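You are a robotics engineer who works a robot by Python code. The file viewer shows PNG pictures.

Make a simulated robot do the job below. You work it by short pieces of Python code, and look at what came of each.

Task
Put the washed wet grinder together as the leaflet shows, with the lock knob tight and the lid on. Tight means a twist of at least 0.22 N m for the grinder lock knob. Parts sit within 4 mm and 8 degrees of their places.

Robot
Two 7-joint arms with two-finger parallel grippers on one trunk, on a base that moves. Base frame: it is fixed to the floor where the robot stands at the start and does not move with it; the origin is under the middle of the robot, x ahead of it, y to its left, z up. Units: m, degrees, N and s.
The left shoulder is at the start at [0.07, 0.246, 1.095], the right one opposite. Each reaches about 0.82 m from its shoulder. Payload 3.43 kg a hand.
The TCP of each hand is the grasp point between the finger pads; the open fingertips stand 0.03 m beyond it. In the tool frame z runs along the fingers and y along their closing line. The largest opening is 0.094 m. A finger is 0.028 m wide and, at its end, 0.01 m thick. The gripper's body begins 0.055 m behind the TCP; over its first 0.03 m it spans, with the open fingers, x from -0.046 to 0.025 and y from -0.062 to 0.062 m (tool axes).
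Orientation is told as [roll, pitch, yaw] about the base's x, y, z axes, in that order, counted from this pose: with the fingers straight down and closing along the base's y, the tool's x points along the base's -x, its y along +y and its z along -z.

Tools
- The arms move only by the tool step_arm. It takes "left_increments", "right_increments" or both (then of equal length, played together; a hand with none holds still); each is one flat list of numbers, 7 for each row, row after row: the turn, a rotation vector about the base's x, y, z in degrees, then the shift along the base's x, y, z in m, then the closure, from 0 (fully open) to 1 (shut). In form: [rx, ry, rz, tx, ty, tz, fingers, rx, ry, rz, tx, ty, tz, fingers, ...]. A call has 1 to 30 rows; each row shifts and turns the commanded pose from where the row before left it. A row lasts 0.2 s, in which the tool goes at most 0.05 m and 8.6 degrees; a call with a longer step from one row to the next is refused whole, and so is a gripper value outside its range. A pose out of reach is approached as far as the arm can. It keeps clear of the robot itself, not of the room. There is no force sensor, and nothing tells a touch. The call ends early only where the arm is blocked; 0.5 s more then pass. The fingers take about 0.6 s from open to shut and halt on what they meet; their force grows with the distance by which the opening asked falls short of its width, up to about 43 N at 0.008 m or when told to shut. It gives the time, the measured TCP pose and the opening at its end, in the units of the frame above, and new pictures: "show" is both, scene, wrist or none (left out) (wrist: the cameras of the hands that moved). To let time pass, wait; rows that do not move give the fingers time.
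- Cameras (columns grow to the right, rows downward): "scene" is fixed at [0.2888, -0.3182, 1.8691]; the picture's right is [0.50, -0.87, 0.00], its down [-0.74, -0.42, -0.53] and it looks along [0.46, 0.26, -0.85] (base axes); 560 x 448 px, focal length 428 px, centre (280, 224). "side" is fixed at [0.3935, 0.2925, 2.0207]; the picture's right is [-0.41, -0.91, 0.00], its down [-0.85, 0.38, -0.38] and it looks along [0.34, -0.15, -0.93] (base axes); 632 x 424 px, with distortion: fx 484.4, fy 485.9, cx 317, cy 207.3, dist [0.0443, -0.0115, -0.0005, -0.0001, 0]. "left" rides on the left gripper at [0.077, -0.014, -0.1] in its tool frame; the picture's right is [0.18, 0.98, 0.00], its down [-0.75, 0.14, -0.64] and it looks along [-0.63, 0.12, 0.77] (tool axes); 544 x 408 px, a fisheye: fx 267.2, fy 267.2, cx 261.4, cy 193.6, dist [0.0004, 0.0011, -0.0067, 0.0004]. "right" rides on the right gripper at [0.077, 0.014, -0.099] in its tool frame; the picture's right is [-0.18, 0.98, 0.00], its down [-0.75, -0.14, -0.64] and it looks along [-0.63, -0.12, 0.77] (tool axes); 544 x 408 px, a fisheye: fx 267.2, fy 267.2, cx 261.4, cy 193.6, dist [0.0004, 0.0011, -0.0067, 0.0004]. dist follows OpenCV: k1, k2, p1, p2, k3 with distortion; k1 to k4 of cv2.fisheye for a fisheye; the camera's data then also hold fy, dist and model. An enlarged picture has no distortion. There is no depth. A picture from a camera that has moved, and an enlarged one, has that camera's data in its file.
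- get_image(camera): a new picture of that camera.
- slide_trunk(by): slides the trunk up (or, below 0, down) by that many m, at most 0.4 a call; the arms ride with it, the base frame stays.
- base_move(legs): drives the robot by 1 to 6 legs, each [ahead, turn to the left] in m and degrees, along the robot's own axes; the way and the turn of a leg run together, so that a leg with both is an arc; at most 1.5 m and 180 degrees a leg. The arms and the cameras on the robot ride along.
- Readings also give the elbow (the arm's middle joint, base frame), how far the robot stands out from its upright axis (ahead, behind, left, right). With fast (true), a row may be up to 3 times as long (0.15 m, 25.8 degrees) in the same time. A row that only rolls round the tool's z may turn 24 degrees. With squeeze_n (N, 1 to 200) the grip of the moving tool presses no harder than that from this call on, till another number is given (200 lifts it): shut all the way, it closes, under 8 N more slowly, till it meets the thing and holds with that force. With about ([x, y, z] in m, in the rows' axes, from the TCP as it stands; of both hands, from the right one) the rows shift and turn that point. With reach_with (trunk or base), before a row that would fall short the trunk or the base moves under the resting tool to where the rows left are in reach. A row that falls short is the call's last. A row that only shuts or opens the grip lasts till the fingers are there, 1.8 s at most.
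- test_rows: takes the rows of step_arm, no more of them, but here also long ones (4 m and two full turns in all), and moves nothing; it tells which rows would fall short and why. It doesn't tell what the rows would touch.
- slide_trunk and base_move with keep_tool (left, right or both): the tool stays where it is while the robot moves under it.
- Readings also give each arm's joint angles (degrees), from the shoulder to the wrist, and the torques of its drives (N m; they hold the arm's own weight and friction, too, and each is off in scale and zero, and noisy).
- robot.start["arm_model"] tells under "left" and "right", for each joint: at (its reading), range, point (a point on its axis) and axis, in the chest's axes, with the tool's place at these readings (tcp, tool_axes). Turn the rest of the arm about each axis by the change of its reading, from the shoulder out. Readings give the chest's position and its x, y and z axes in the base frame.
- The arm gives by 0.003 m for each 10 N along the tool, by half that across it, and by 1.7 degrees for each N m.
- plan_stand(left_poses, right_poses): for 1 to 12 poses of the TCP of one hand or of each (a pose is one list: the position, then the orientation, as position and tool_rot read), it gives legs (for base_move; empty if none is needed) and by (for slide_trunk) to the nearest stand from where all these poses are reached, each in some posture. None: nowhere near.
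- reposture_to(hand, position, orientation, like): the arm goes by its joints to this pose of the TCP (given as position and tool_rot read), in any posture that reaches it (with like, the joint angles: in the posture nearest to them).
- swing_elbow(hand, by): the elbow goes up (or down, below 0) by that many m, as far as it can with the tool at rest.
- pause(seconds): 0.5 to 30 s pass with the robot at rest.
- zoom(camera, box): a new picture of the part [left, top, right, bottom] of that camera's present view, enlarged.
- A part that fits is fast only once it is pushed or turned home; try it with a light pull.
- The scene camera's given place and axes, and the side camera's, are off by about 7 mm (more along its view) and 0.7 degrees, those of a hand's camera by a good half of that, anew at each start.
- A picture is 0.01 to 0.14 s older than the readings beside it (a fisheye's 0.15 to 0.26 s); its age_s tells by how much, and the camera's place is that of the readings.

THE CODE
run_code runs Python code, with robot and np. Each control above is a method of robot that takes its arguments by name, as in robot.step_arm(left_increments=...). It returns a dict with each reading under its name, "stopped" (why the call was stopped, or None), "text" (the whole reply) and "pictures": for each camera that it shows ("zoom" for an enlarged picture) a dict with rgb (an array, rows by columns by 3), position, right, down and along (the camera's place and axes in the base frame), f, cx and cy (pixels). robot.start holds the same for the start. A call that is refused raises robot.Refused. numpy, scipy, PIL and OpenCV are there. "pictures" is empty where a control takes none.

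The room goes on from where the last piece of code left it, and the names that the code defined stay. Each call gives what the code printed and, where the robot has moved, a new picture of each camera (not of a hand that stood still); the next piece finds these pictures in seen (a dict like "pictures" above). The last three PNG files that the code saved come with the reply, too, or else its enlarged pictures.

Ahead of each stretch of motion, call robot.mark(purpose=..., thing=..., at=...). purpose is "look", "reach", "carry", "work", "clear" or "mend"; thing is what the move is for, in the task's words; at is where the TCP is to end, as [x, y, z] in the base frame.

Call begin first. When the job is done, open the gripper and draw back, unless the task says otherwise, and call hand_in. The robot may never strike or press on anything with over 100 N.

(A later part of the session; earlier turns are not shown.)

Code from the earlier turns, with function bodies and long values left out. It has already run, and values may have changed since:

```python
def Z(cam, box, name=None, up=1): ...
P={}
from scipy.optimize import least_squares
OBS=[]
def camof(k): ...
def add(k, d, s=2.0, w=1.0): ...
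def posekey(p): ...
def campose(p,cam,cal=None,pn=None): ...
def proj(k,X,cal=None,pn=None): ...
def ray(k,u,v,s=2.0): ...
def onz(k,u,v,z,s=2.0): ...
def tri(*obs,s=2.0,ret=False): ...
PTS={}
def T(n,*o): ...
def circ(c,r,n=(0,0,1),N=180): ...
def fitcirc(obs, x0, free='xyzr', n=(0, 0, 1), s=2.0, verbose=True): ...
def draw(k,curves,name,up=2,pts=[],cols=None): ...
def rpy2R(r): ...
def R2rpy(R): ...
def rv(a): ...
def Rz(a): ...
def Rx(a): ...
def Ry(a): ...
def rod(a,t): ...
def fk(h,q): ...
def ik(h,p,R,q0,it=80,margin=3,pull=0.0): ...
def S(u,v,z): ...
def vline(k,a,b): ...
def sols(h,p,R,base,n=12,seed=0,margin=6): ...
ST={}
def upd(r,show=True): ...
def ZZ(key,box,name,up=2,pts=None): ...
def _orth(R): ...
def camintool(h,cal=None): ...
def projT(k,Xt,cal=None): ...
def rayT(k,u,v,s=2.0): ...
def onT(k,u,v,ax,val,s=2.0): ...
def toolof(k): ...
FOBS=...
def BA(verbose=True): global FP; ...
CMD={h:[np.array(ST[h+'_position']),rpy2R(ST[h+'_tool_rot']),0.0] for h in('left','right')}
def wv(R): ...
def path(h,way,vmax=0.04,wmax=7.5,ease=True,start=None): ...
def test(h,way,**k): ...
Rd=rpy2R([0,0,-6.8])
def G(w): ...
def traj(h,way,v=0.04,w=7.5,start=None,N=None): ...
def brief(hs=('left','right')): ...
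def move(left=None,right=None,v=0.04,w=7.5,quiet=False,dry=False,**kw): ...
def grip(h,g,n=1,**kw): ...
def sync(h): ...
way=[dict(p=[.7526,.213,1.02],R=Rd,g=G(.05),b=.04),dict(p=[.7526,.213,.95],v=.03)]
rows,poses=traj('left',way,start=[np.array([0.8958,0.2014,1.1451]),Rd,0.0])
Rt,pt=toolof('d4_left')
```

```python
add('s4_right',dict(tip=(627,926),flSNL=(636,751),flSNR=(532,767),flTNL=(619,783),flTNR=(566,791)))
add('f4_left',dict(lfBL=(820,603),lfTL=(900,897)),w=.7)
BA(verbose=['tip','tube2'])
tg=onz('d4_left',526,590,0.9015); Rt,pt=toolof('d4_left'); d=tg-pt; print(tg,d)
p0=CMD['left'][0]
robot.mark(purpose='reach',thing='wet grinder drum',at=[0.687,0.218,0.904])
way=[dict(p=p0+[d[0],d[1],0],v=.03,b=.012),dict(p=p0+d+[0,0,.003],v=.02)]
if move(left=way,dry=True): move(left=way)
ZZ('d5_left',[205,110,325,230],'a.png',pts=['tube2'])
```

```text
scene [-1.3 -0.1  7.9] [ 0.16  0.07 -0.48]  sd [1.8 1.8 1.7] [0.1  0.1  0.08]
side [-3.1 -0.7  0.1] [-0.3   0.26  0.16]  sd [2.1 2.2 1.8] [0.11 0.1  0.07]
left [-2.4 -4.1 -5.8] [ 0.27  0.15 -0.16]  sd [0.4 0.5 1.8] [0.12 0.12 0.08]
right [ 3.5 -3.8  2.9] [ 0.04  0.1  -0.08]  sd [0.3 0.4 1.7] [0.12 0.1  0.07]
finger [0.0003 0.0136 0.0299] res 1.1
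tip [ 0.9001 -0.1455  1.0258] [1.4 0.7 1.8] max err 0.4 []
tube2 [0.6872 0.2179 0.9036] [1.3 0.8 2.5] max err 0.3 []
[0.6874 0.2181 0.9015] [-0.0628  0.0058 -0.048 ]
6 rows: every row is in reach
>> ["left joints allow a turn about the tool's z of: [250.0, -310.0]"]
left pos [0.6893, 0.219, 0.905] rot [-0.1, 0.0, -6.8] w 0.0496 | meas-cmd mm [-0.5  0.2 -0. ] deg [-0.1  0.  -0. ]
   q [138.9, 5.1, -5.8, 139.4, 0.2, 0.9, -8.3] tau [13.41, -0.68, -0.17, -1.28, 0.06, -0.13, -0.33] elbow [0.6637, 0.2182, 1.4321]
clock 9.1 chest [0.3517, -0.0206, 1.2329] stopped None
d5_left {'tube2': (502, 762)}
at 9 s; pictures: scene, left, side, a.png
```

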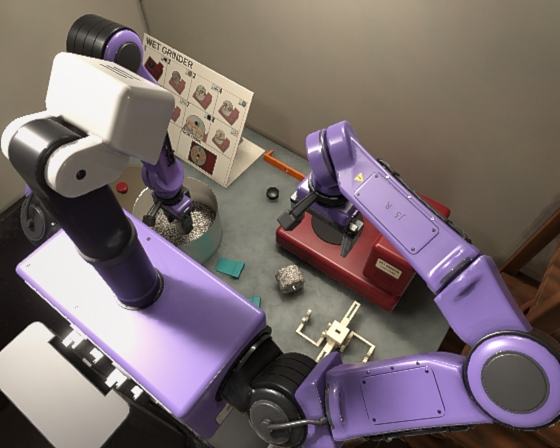

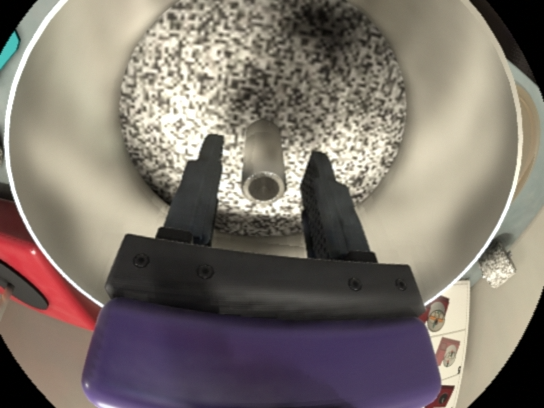

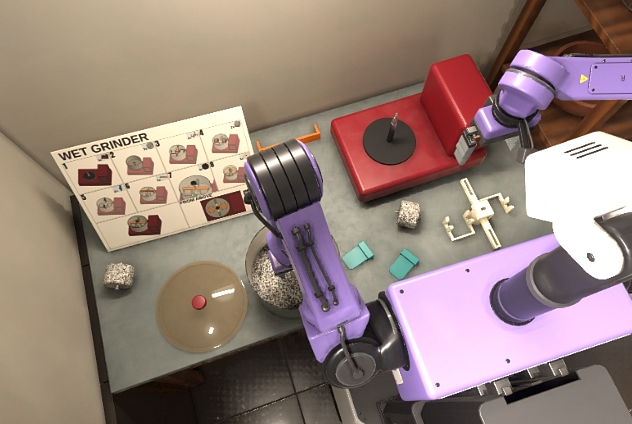

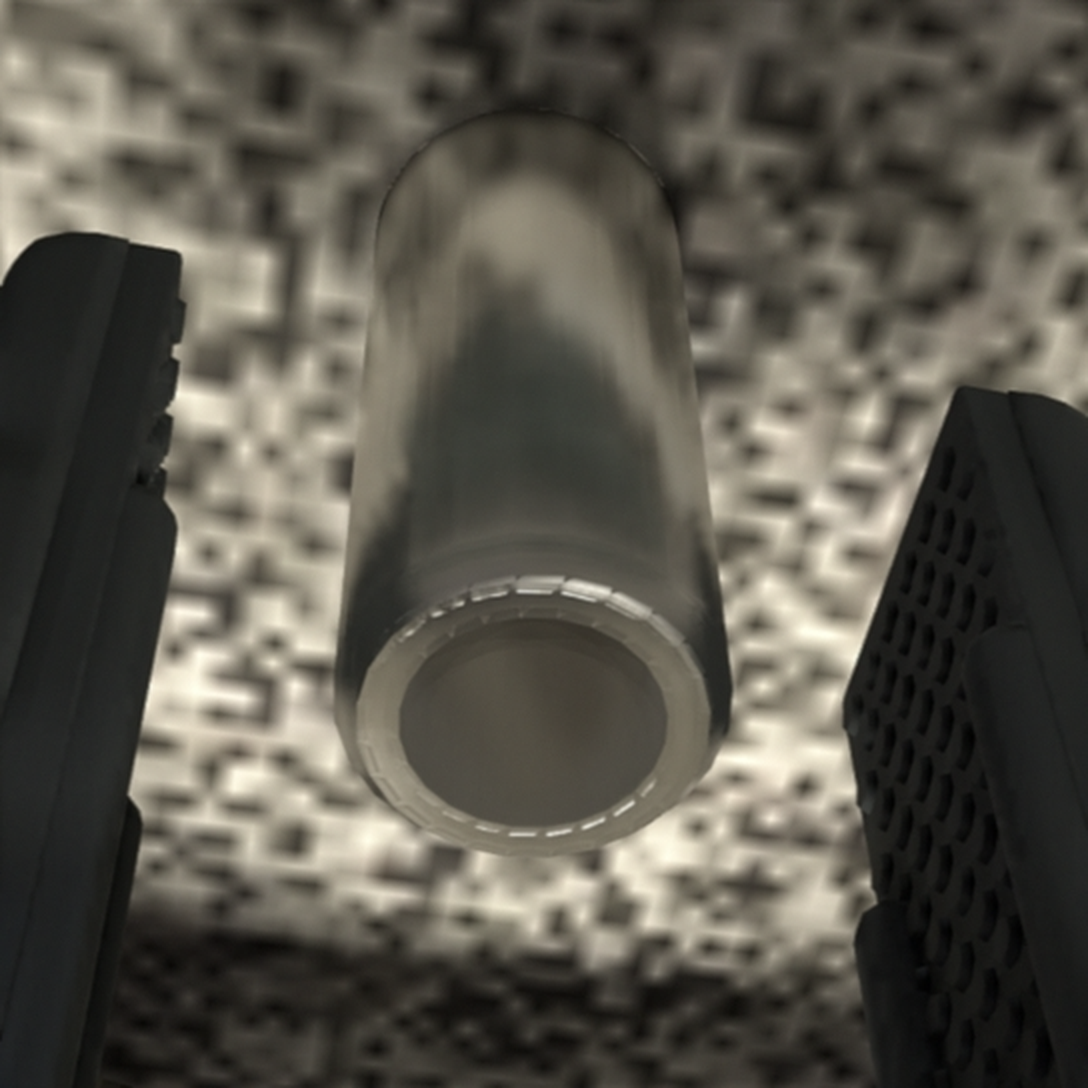

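```python
add('d5_left',dict(tube2=(533.5,720)),w=.5)
FOBS+= [('d5_left',1,-1,.0496,182,252),('d5_left',1,1,.0496,960,385),('d5_left',-1,1,.0496,844,703)]
BA(verbose=['tip','tube2','tube'])
Rt,pt=toolof('d5_left'); print(pt,R2rpy(Rt),'tube in tool',Rt.T@(PTS['tube2']-pt), 'cmd',CMD['left'][0])
def fitcircT(k,pts,x0,free='xyz',n=(0,0,1),s=2.0):
    x0=np.array(x0,float); idx=['xyzr'.index(c) for c in free]; n=np.array(n,float)/np.linalg.norm(n)
    rays=[rayT(k,u,v,s) for u,v in pts]
    def res(y):
        x=x0.copy();x[idx]=y
        return 1000*np.array([np.linalg.norm(t+d*((x[:3]-t)@n)/(d@n)-x[:3])-x[3] for t,d in rays])
    so=least_squares(res,x0[idx],x_scale=1e-3); x=x0.copy();x[idx]=so.x; print('circT',x,'rms',np.round(np.sqrt(np.mean(so.fun**2)),2)); return x
inner=[(400,722),(667,718),(535,617),(533,826),(440,648),(630,648),(440,797),(628,793)]
fitcircT('d5_left',inner,[0,0,0,.008]); fitcircT('d5_left',inner,[0,0,0.003,.008],'xyr')
```

```text
scene [-1.7 -0.3  7. ] [ 0.12  0.08 -0.49]  sd [1.7 1.8 1.4] [0.1  0.1  0.08]
side [-2.9 -0.7 -0.6] [-0.33  0.28  0.15]  sd [2.1 2.2 1.5] [0.11 0.1  0.07]
left [-2.4 -3.9 -6.8] [ 0.33  0.12 -0.15]  sd [0.3 0.4 1.1] [0.12 0.11 0.07]
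right [ 3.6 -3.6  1.9] [ 0.08  0.07 -0.1 ]  sd [0.3 0.4 1. ] [0.11 0.1  0.07]
finger [0.0007 0.0136 0.0299] res 1.1
tip [ 0.8991 -0.1456  1.0264] [1.1 0.6 1.2] max err 0.5 []
tube [0.7511 0.2129 0.902 ] [1.  0.7 1.4] max err 0.5 []
tube2 [0.6867 0.219  0.9019] [0.9 0.6 1.7] max err 0.7 []
[0.6886 0.2196 0.9049] [-0.0438  0.0554 -6.6886] tube in tool [ 0.0017 -0.0008  0.003 ] cmd [0.6898 0.2188 0.905 ]
circT [-0.0006 -0.0004  0.0055  0.008 ] rms 0.04
circT [ 0.0014 -0.0008  0.003   0.0078] rms 0.04
at 9 s; pictures: none, as the robot has not moved
```

```python
grip('left',1.0)
tau0=np.array(ST['left_joint torques'])
robot.mark(purpose='carry',thing='wet grinder drum',at=[0.899,-0.146,0.986])
move(left=[dict(dp=[0,0,.04],v=.015)])
ZZ('d6_left',[205,110,325,230],'a.png',pts=[])
```

```text
left pos [0.6892, 0.2186, 0.905] rot [0.0, 0.1, -6.5] w 0.0229 | meas-cmd mm [-0.6 -0.2 -0. ] deg [0.  0.1 0.3]
   q [138.9, 5.1, -5.8, 139.5, 0.3, 1.0, -8.3] tau [13.82, -1.63, -0.59, -0.96, 0.09, -0.26, -0.28] elbow [0.6637, 0.2182, 1.4321]
clock 9.9 chest [0.352, -0.021, 1.2329] stopped None
>> ["left joints allow a turn about the tool's z of: [250.0, -210.0]"]
left pos [0.6884, 0.2196, 0.9459] rot [-0.1, 0.1, -6.7] w 0.0228 | meas-cmd mm [-1.4  0.8  0.9] deg [-0.1  0.1  0.1]
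   q [149.6, 3.8, -6.4, 143.6, 2.2, -6.7, -6.2] tau [20.0, -3.04, 0.91, -4.4, 0.1, -0.28, -0.22] elbow [0.6244, 0.2193, 1.4677]
clock 12.0 chest [0.354, -0.0195, 1.232] stopped None
d6_left {}
at 12 s; pictures: scene, left, side, a.png
```

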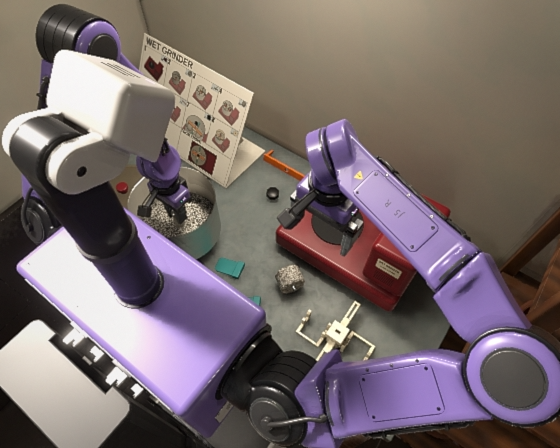

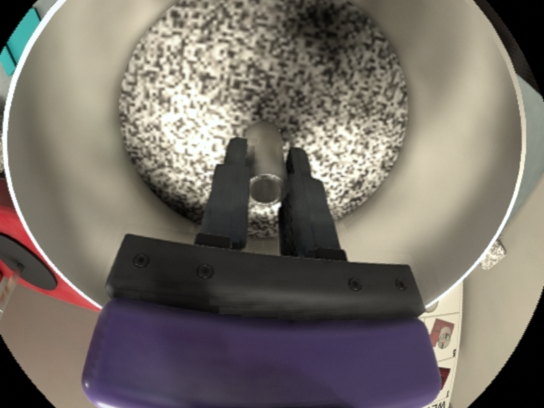

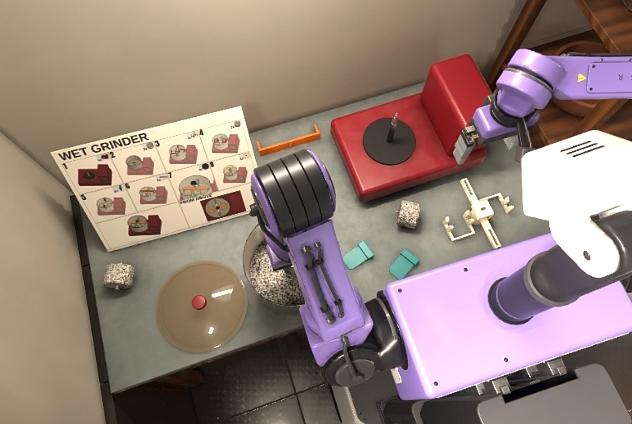

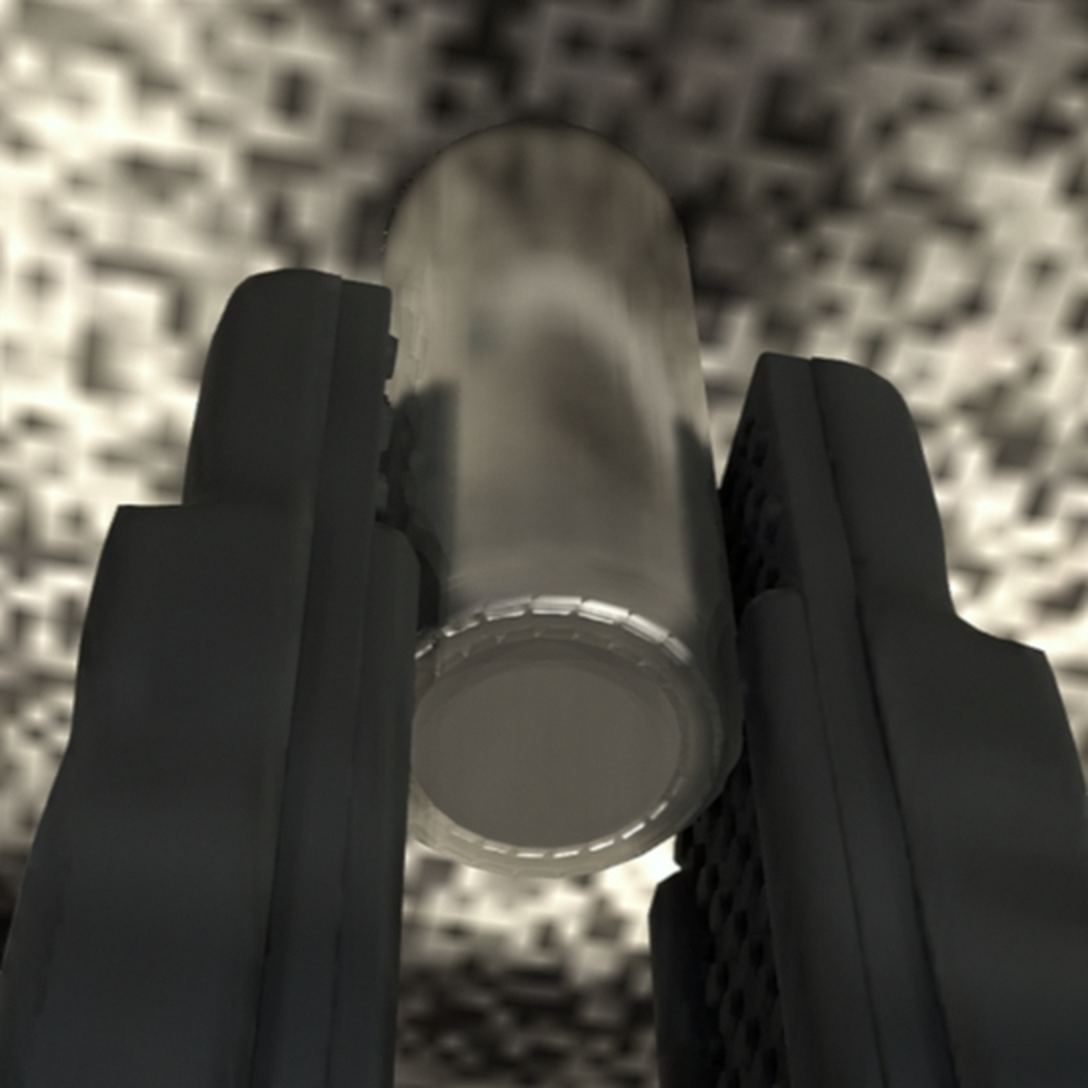

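```python
FOBS+= [('d6_left',1,-1,.0228,391,287),('d6_left',1,1,.0228,762,351)]
way=[dict(p=[.79,.115,1.125],b=.05),dict(p=[.845,-.01,1.135],b=.04),dict(p=[.9005,-.1455,1.135])]
if move(left=way,v=.03,dry=True): move(left=way,v=.03)
```

```text
19 rows: every row is in reach
>> ["left joints allow a turn about the tool's z of: [290.0, -20.0]"]
left pos [0.8998, -0.1449, 1.1348] rot [0.0, 0.2, -6.8] w 0.0228 | meas-cmd mm [-0.7  0.6 -0.2] deg [0.  0.2 0. ]
   q [128.1, -15.8, 37.6, 54.9, 5.6, -89.9, 67.6] tau [37.68, 14.83, 5.52, -18.29, 0.12, 0.06, -0.21] elbow [0.6655, 0.0936, 1.3831]
clock 17.1 chest [0.3549, -0.0213, 1.2354] stopped None
at 17 s; pictures: scene, left, side
```

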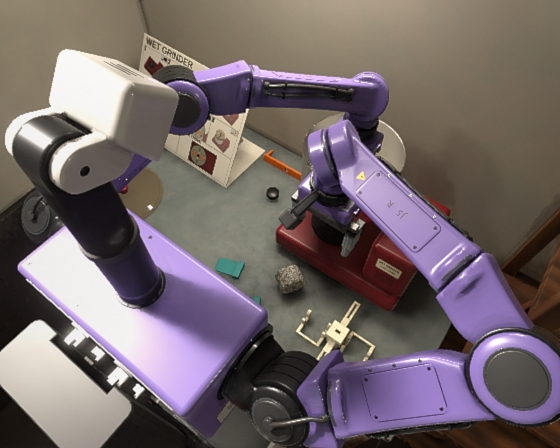

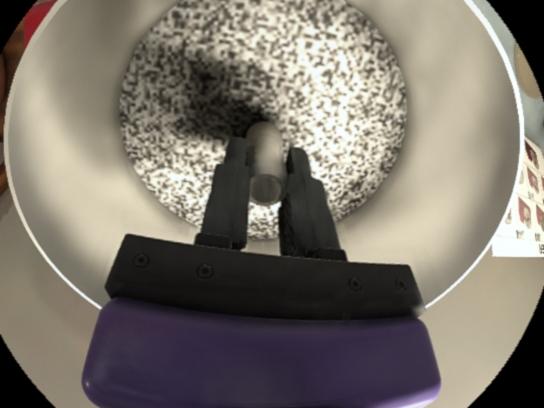

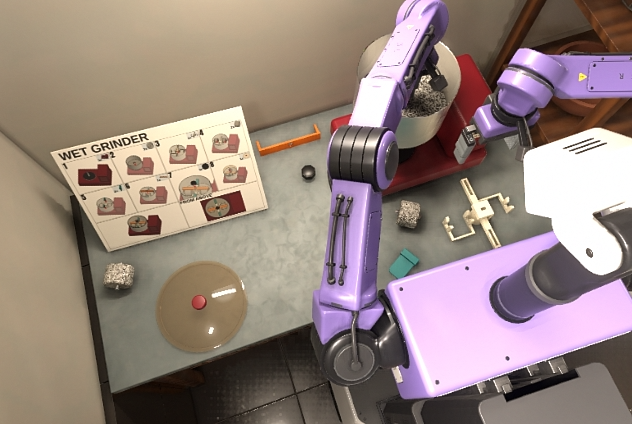

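```python
ZZ('d7_side',[345,20,480,165],'a.png',pts=['tip'])
ZZ('d7_right',[170,80,400,290],'b.png',pts=['tip','labTL','labTR'])
ZZ('d7_left',[205,110,325,230],'c.png',pts=['tip'])
```

```text
d7_side {'tip': (541, 540)}
d7_right {'tip': (692, 676), 'labTL': (224, 505), 'labTR': (65, 534)}
d7_left {'tip': (522, 54)}
at 17 s; pictures: a.png, b.png, c.png
```

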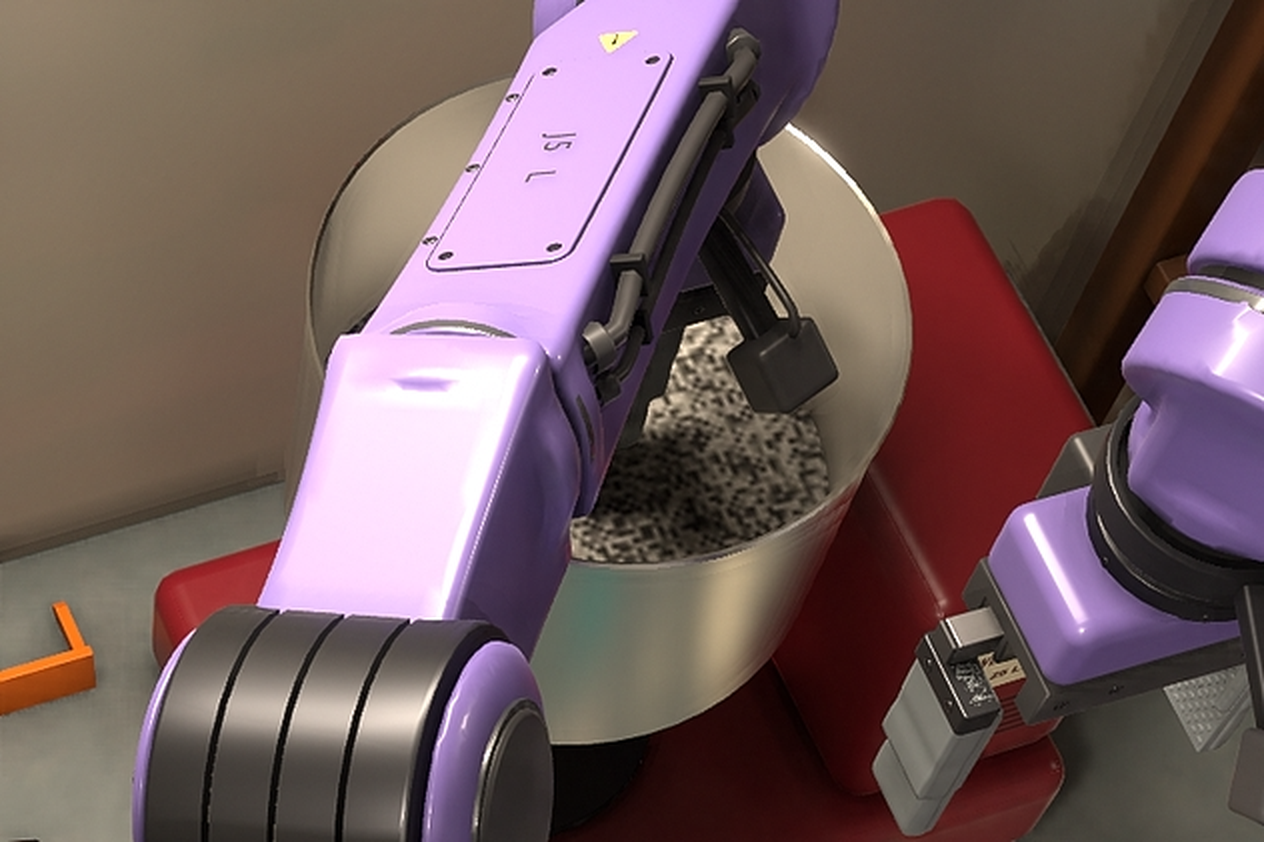

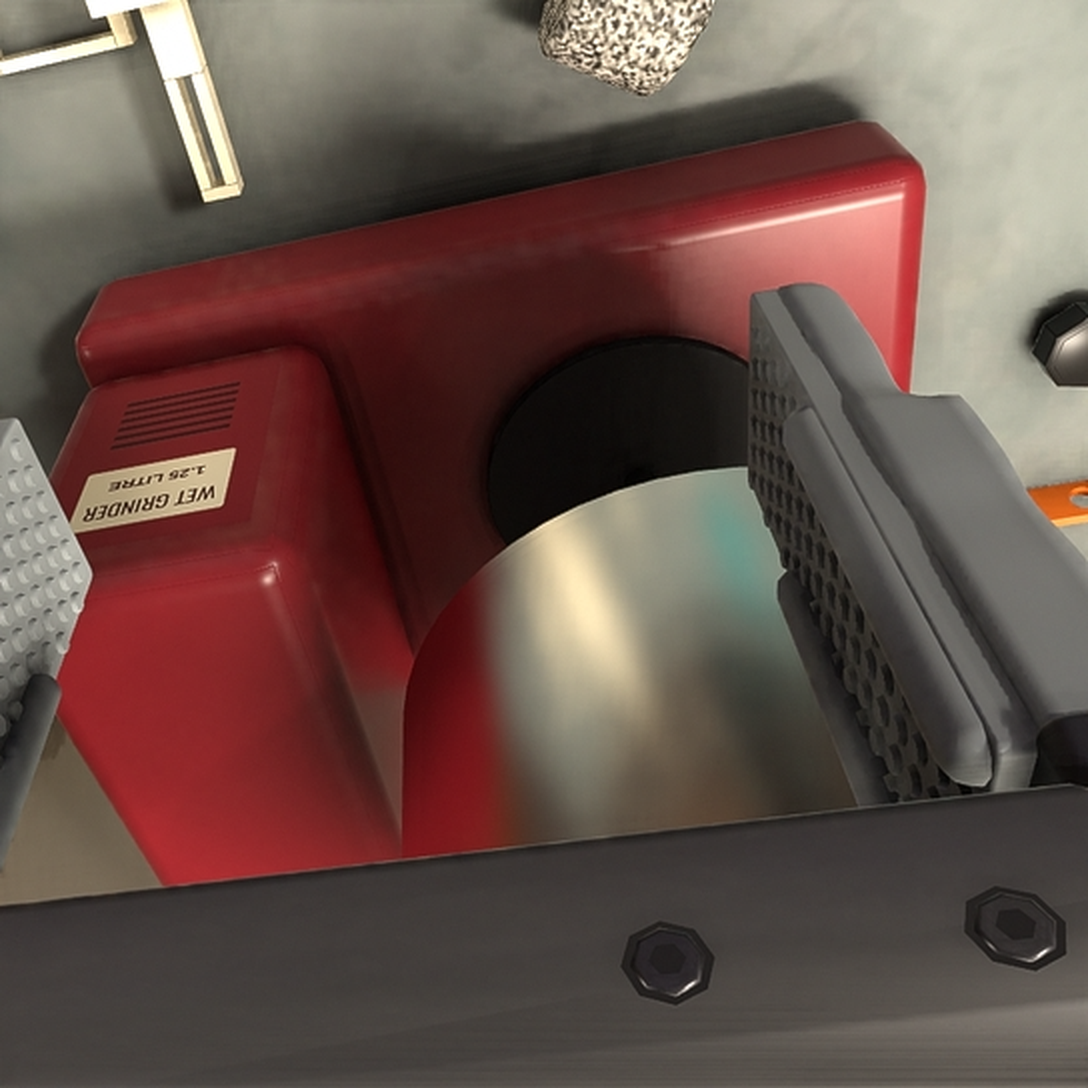

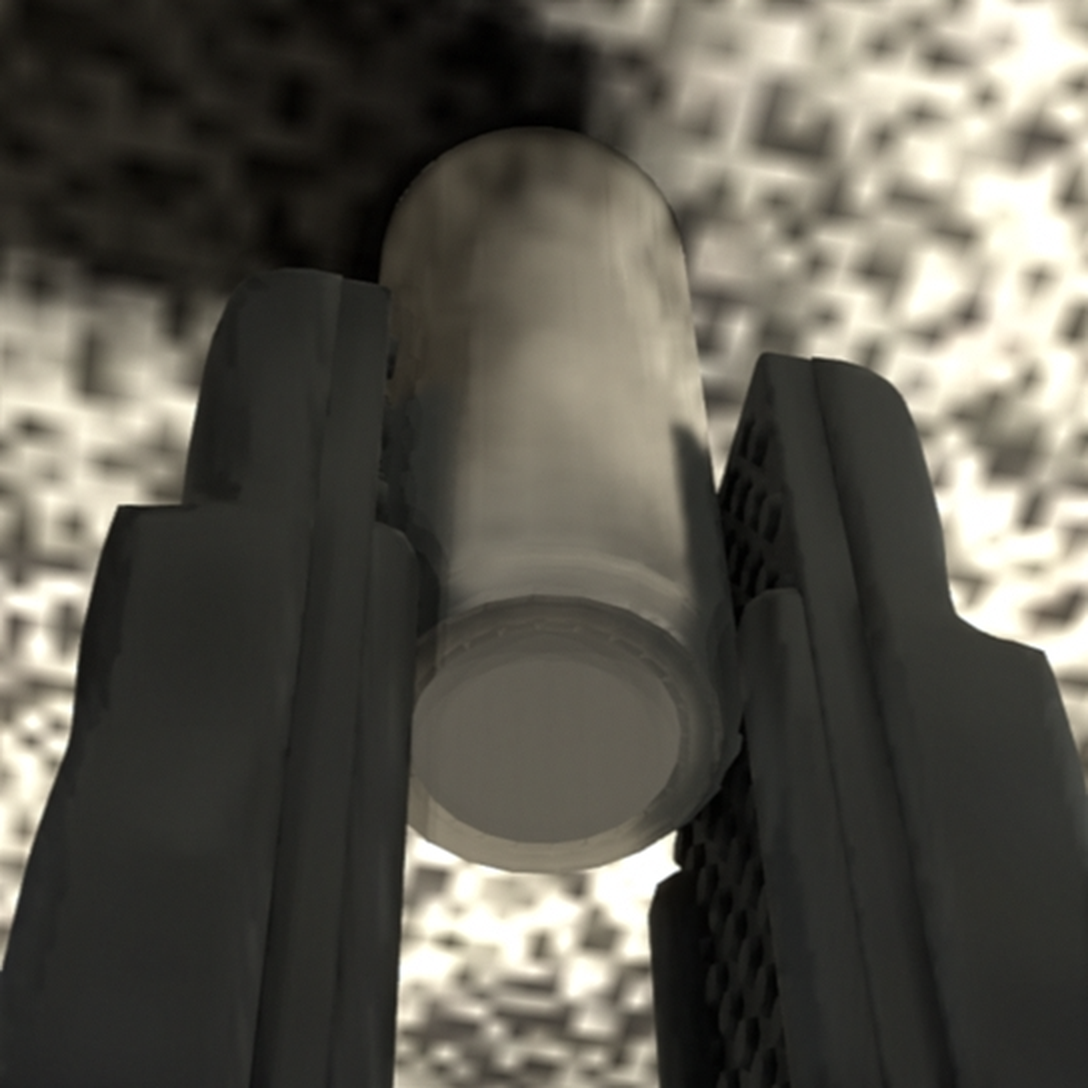

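```python
from scipy.ndimage import map_coordinates, gaussian_filter
_GI={}
def gimg(k):
    if k not in _GI or _GI[k][0] is not P[k]: _GI[k]=(P[k],gaussian_filter(P[k]['rgb'].astype(float),(0.7,0.7,0)))
    return _GI[k][1]
def snap(k,uv,nrm,rng=3.0):
    """uv: px (edge convention), nrm unit normals -> offsets to the strongest colour edge, strength"""
    im=gimg(k); s=np.arange(-rng,rng+.01,.25)
    q=uv[:,None,:]+s[None,:,None]*nrm[:,None,:]-0.5
    tan=np.stack([-nrm[:,1],nrm[:,0]],1)
    prof=0
    for tt in(-1.5,0,1.5):
        qq=q+tt*tan[:,None,:]
        prof=prof+np.stack([map_coordinates(im[...,c],[qq[...,1],qq[...,0]],order=1,mode='nearest') for c in range(3)],-1)/3
    g=np.linalg.norm(np.gradient(prof,.25,axis=1),axis=-1); i=g.argmax(1)
    ok=(i>0)&(i<len(s)-1)
    return s[i],g.max(1)*ok
def snappts(k,pts,c,r,n=(0,0,1),rng=3.0,s=2.0):
    """snap rough picture points onto an edge, normal taken from the projected circle"""
    C=proj(k,circ(c,r,n,720)); uv=np.array(pts,float)/s; out=[]
    j=np.linalg.norm(uv[:,None]-C[None],axis=-1).argmin(1); t=C[(j+1)%720]-C[j-1]; t/=np.linalg.norm(t,axis=1)[:,None]; nr=np.stack([t[:,1],-t[:,0]],1)
    o,g=snap(k,uv,nr,rng); return [tuple(a) for a in ((uv+o[:,None]*nr)*s)[g>1]]
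add('d7_right',dict(labTL=(223,505),aFL=(242,194),aFR=(205,202),knob=(1076,353)),w=.6)
OBS[:]=[o for o in OBS if not(o[0]=='d7_right' and o[2]=='knob')]
ZZ('h7_right',[145,0,265,110],'a.png',pts=['hFL','hFR','hNL','hNR','pLoF','pRoF','aNR'])
ZZ('f7_left',[470,120,544,270],'b.png',pts=['lfTL','lfTR','lfBL'])
ZZ('d7_scene',[290,100,420,240],'c.png',pts=['tip'])
```

```text
h7_right {'hFL': (682, 719), 'hFR': (519, 755), 'hNL': (623, 518), 'hNR': (449, 562), 'pLoF': (953, 600), 'pRoF': (288, 761), 'aNR': (369, 74)}
f7_left {'lfTR': (264, 877), 'lfBL': (872, 229)}
d7_scene {'tip': (490, 594)}
at 17 s; pictures: a.png, b.png, c.png
```

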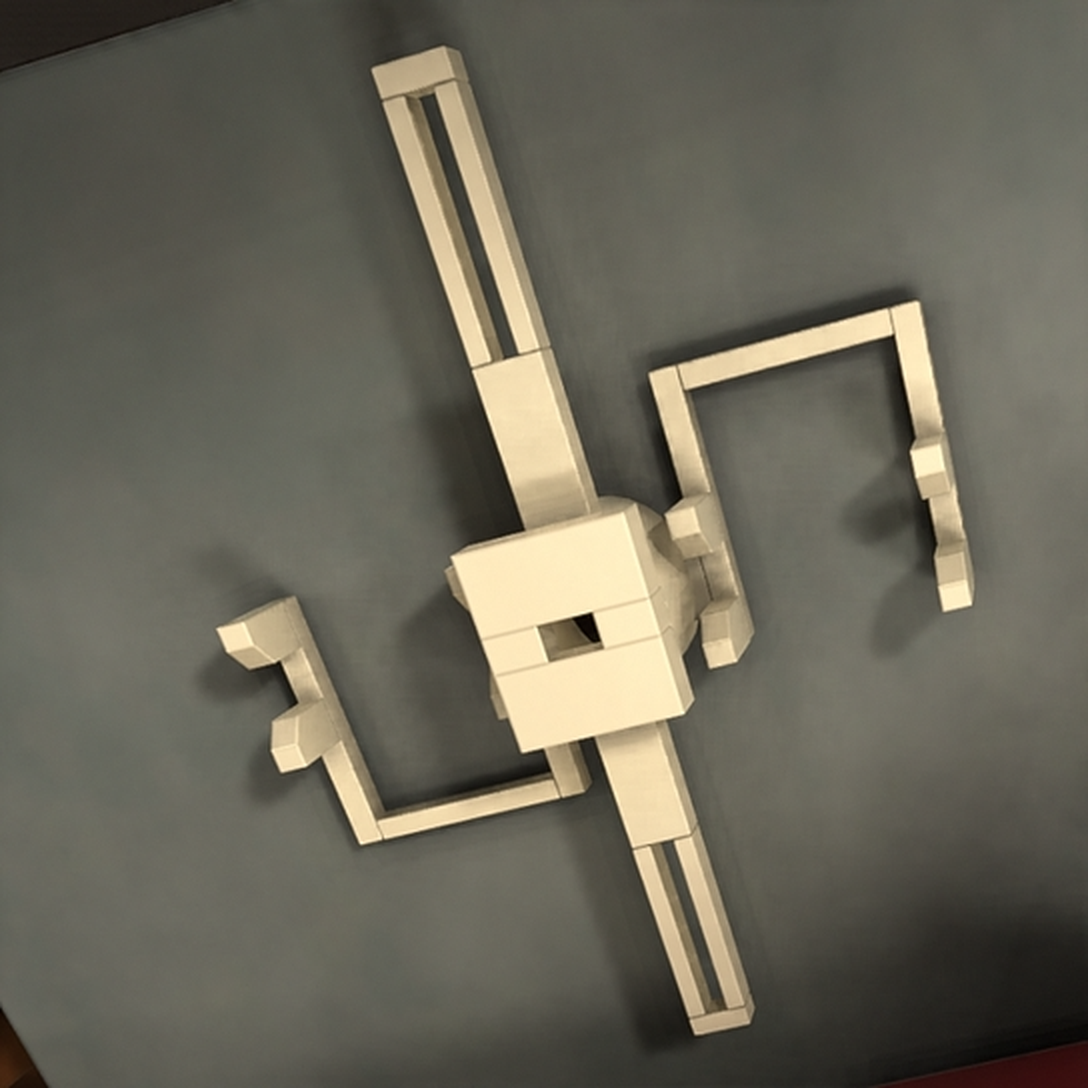

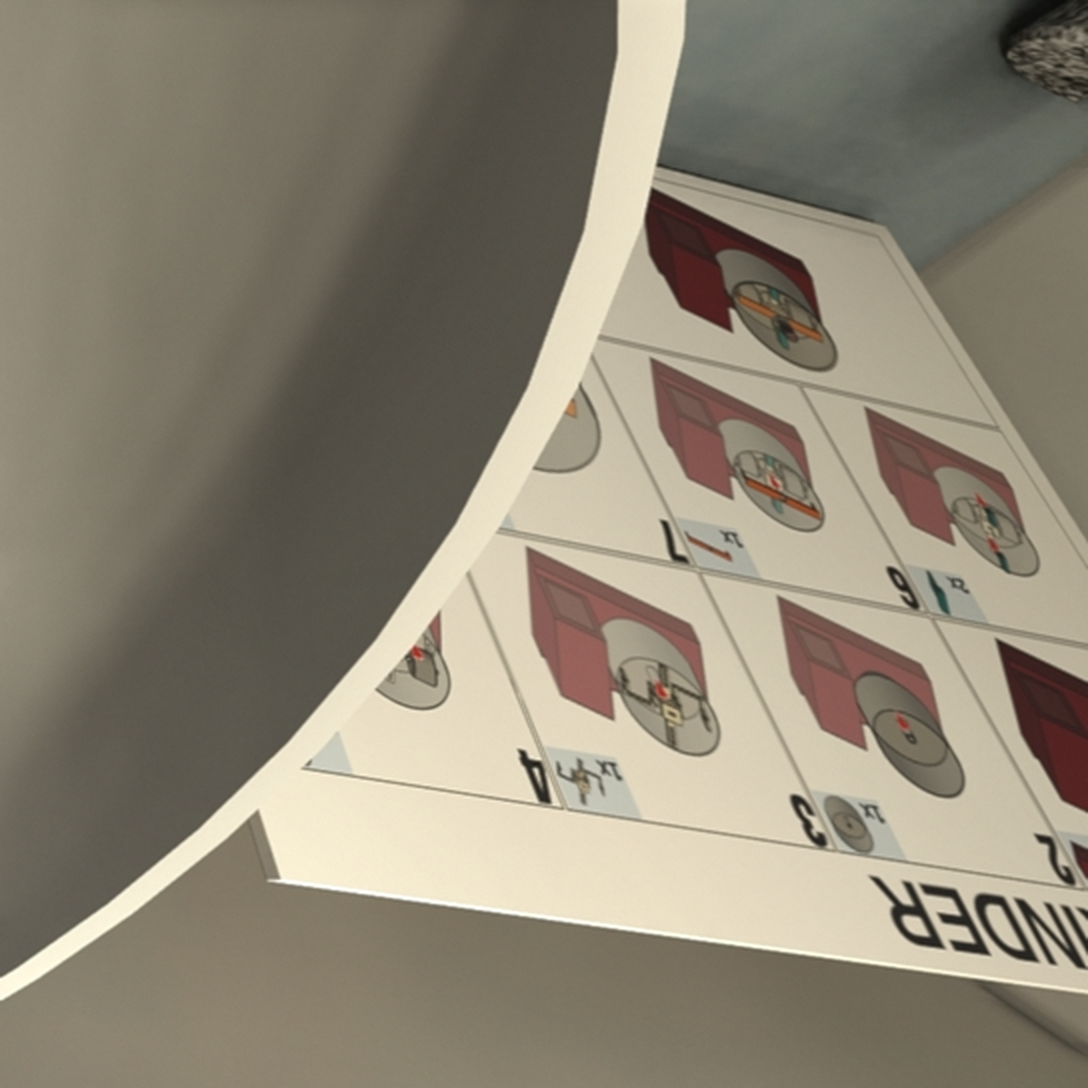

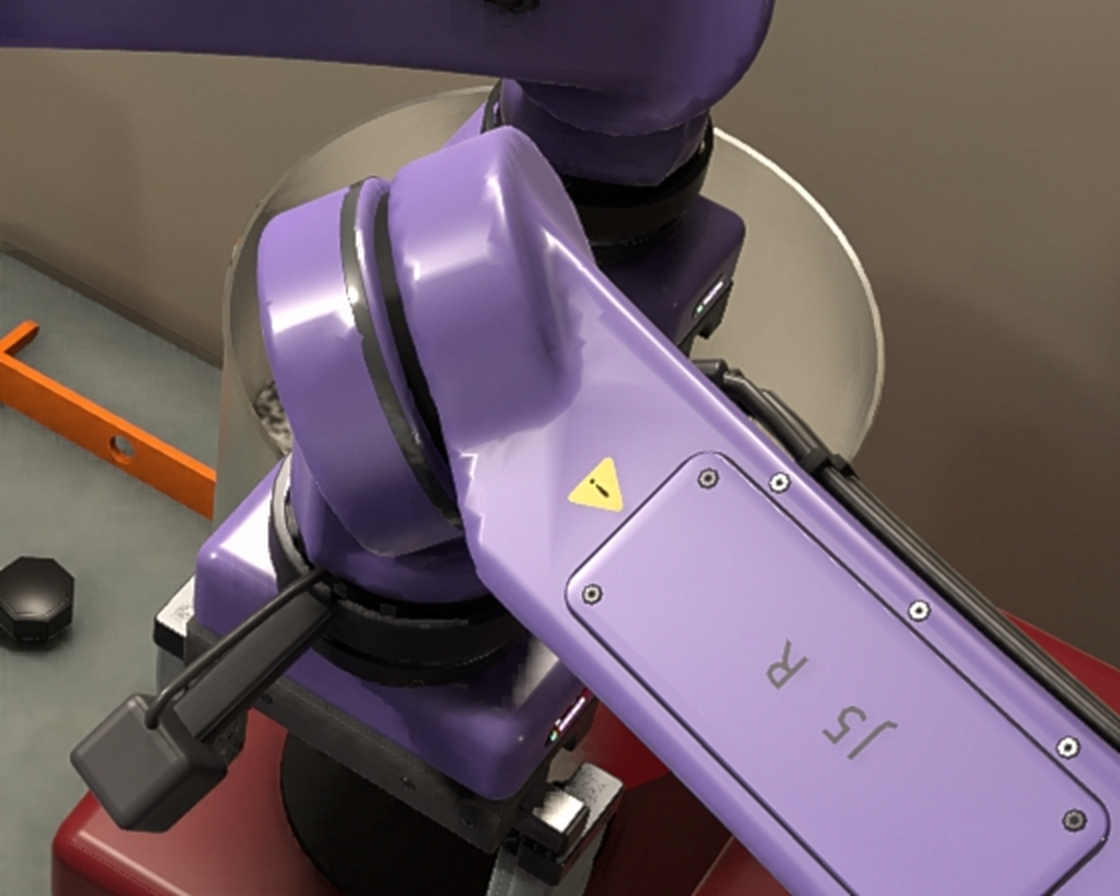

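```python
add('h7_right',dict(aFL=(748,1023),aFR=(693,1035),aNL=(447,46),aNR=(371,68),hFL=(684,714),hFR=(521,752),hNL=(624,511),hNR=(450,556),pLoF=(955,596),pLoN=(927,459),pRoF=(289,757),pRoN=(235,638)))
add('f7_left',dict(lfTR=(280,880),lfBL=(884,225)),w=.3)
BA(verbose=['tip','lfTR'])
# drum dims from the first pictures
c0=PTS['tube']
rim0={'d_side':[(269,410),(640,59),(987,375),(400,142),(880,150),(296,270),(960,262),(520,80),(760,78)],'d_scene':[(179,365),(570,53),(889,300),(300,143),(790,125),(205,255),(430,78),(690,70)],'d_left':[(885,790),(830,940),(872,870)],'d2_right':[(942,560),(900,680),(860,476),(700,878),(530,929),(800,792)]}
rim0={k:snappts(k,v,[c0[0],c0[1],.952],.109,rng=1.5) for k,v in rim0.items()}
rimf=fitcirc(rim0,[c0[0],c0[1],.952,.109])
bot0={'d_scene':[(590,832),(917,550),(350,745),(800,752),(470,815),(700,813)],'d_left':[(430,72),(884,440),(700,143),(820,265),(560,88)],'d2_right':[(349,780),(400,665),(480,580)]}
bot0={k:snappts(k,v,[c0[0],c0[1],.817],.108,rng=2.5) for k,v in bot0.items()}
botf=fitcirc(bot0,[c0[0],c0[1],.817,.108]); botf=fitcirc(bot0,[c0[0],c0[1],.817,.108],'zr'); print(c0)
rim7={'d7_side':[(305,290),(325,212),(365,151),(430,106),(500,79),(790,122),(850,176),(897,252),(912,330),(900,405)],'d7_scene':[(715,127),(790,175),(850,250),(885,350),(876,415),(480,87),(380,116),(290,170),(235,245)]}
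rim7={k:snappts(k,v,[.9,-.145,1.182],.109,rng=1.5) for k,v in rim7.items()}
r7=fitcirc(rim7,[.9,-.145,1.182,rimf[3]],'xyz'); r7=fitcirc(rim7,[.9,-.145,1.182,rimf[3]],'xyzr')
bot7={'d7_side':[(555,744),(610,742),(670,726),(725,698),(770,660)],'d7_right':[(742,466),(670,475),(600,497),(530,531),(470,580),(425,640)]}
bot7={k:snappts(k,v,[.9,-.145,1.047],.108,rng=2.5) for k,v in bot7.items()}
b7=fitcirc(bot7,[.9,-.145,r7[2]-(rimf[2]-botf[2]),botf[3]],'xy'); b7=fitcirc(bot7,[.9,-.145,1.047,botf[3]],'xyz')
Rt,pt=toolof('d7_left'); print('tool',pt,R2rpy(Rt))
x=fitcircT('d7_left',[(412,738),(678,738),(547,638),(545,843),(450,815),(640,812)],[0,0,0.002,.0078],'xy')
print('tube top',pt+Rt@x[:3])
x2=fitcircT('d7_left',[(381,270),(400,200),(460,146),(535,127),(610,145),(670,205)],[0,0,0.062,.0118],'xy')
x3=fitcircT('d5_left',[(376,245),(395,178),(455,127),(530,110),(605,128),(664,188)],[0,0,0.063,.0118],'xy')
```

```text
scene [-2.6 -0.3  7.1] [ 0.13  0.1  -0.49]  sd [1.7 1.7 1.3] [0.1  0.1  0.08]
side [-2.7 -0.1 -0.3] [-0.31  0.29  0.15]  sd [2.  2.2 1.4] [0.11 0.1  0.07]
left [-2.2 -3.8 -7.1] [ 0.32  0.06 -0.16]  sd [0.3 0.4 0.8] [0.12 0.1  0.07]
right [ 3.6 -3.6  1.6] [ 0.08  0.07 -0.12]  sd [0.3 0.4 0.7] [0.11 0.09 0.07]
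finger [0.0008 0.0137 0.0299] res 1.1
lfTR [1.0307 0.1927 1.0829] [1.3 1.  1.4] max err 0.5 []
tip [ 0.8983 -0.1454  1.0273] [0.9 0.6 1. ] max err 0.5 []
circle [0.7504 0.2128 0.9517 0.1085] rms mm 0.43
circle [0.7484 0.2119 0.826  0.1066] rms mm 1.24
circle [0.7506 0.2127 0.8208 0.1059] rms mm 1.3
[0.7506 0.2127 0.9027]
circle [ 0.8982 -0.146   1.1801  0.1085] rms mm 0.96
circle [ 0.898  -0.1459  1.1807  0.1081] rms mm 0.95
circle [ 0.8972 -0.1457  1.0498  0.1059] rms mm 0.13
circle [ 0.8974 -0.1458  1.0494  0.1059] rms mm 0.12
tool [ 0.8983 -0.1453  1.1343] [-0.0088  0.1819 -6.74  ]
circT [0.0008 0.     0.002  0.0078] rms 0.05
tube top [ 0.8974 -0.1452  1.1323]
circT [ 0.0003 -0.0001  0.062   0.0118] rms 0.09
circT [ 0.0011 -0.0008  0.063   0.0118] rms 0.09
at 17 s; pictures: none, as the robot has not moved
```

```python
def Jw(h,q=None):
    q=q or ST[h+'_joint angles']; t,R,pts,axs=fk(h,np.array(q)); Rb=np.array(ST['chest axes']).T
    return np.vstack([Rb@np.cross(axs,t-pts).T,Rb@axs.T])
def snapF(h): return (np.array(ST[h+'_joint torques']),list(ST[h+'_joint angles']))
def dF(h,ref):
    dt=np.array(ST[h+'_joint torques'])-ref[0]; J=Jw(h)
    W=np.array([.5,.5,1,1,3,3,3])
    F=np.linalg.lstsq((J[:3].T)*W[:,None],-dt*W,rcond=None)[0]; print('   dtau',np.round(dt,2),'ext force change',np.round(F,1)); return F
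ref=snapF('left')
move(left=[dict(dp=[.0008,.0002,-.012],v=.012),dict(dp=[0,0,-.055],v=.008)]); dF('left',ref)
ZZ('d8_left',[205,110,325,230],'a.png',up=1,pts=['tip'])
```

```text
>> ["left joints allow a turn about the tool's z of: [270.0, -40.0]"]
left pos [0.8989, -0.1449, 1.0686] rot [0.0, 0.2, -6.7] w 0.0228 | meas-cmd mm [-2.4  0.4  0.6] deg [0.  0.2 0.1]
   q [122.9, -15.8, 36.5, 58.3, -1.3, -80.4, 65.8] tau [38.03, 12.4, 6.19, -17.46, 0.17, -0.08, -0.21] elbow [0.6802, 0.0924, 1.3582]
clock 19.3 chest [0.3559, -0.0214, 1.2324] stopped None
   dtau [ 0.35 -2.43  0.67  0.83  0.05 -0.14  0.  ] ext force change [ 1.9 -0.2  0.2]
d8_left {'tip': (263, 198)}
at 19 s; pictures: scene, left, side, a.png
```

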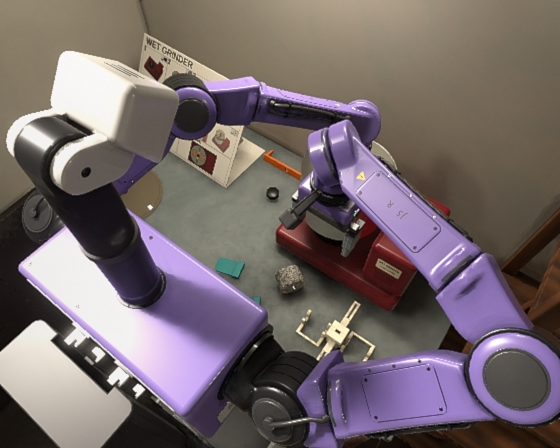

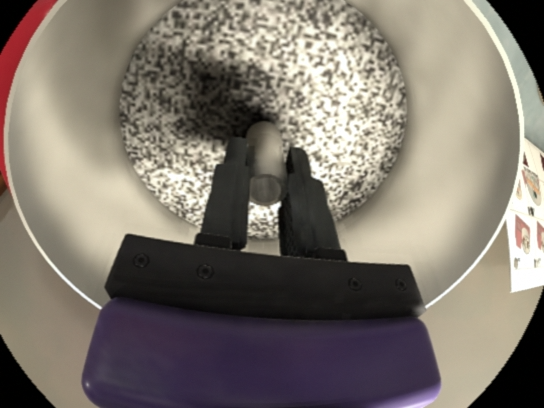

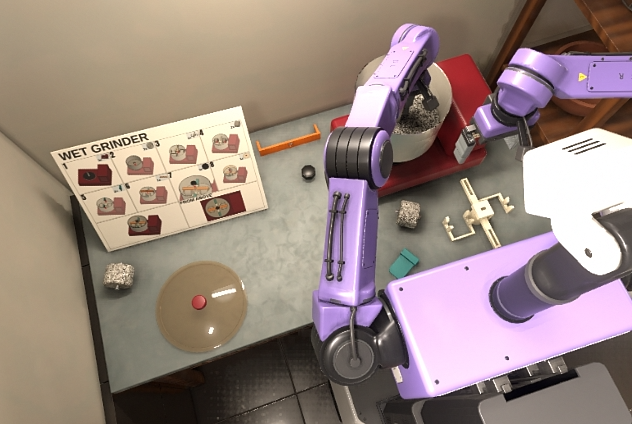

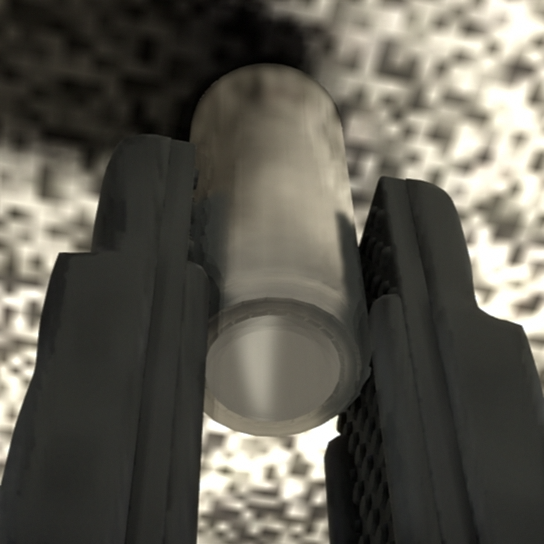

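```python
disc=fitcirc({'s_side':[(298,450),(580,198),(894,470),(610,719),(400,255),(790,275)],'s_scene':[(205,510),(510,261),(857,560),(550,811)],'s_left':[(404,345),(760,548),(540,276)],'s2_right':[(0,490),(140,600),(400,655),(700,572),(870,435)]},[.9,-.15,.9,.07])
print(PTS['bBL'],PTS['bBR'],PTS['w1a'])
ref=snapF('left')
z=disc[2]+0.0855
move(left=[dict(p=np.r_[CMD['left'][0][:2],z+.012],v=.015),dict(p=np.r_[CMD['left'][0][:2],z],v=.005)]); dF('left',ref)
ZZ('d9_left',[205,110,325,260],'a.png',up=2,pts=['tip','flTNL','flTNR','flSNL','flSNR'])
```

```text
circle [ 0.8975 -0.1456  0.8994  0.0695] rms mm 0.36
[1.0359 0.1727 0.8189] [ 1.0187 -0.0025  0.8188] [0.6757 0.0931 0.8223]
>> ["left joints allow a turn about the tool's z of: [260.0, -50.0]"]
left pos [0.9003, -0.1439, 0.9892] rot [0.0, 0.4, -6.7] w 0.0228 | meas-cmd mm [-1.   1.4  4.3] deg [0.  0.4 0.1]
   q [113.0, -16.0, 36.4, 57.1, -10.7, -73.0, 65.7] tau [36.58, 7.54, 6.17, -13.38, 0.07, -0.13, -0.16] elbow [0.7004, 0.0896, 1.3164]
clock 21.4 chest [0.355, -0.0223, 1.2306] stopped None
   dtau [-1.45 -4.86 -0.02  4.08 -0.1  -0.05  0.05] ext force change [2.6 0.1 7.6]
d9_left {'tip': (528, 1067), 'flTNL': (580, 784), 'flTNR': (486, 774), 'flSNL': (623, 736), 'flSNR': (444, 716)}
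at 21 s; pictures: scene, left, side, a.png
```

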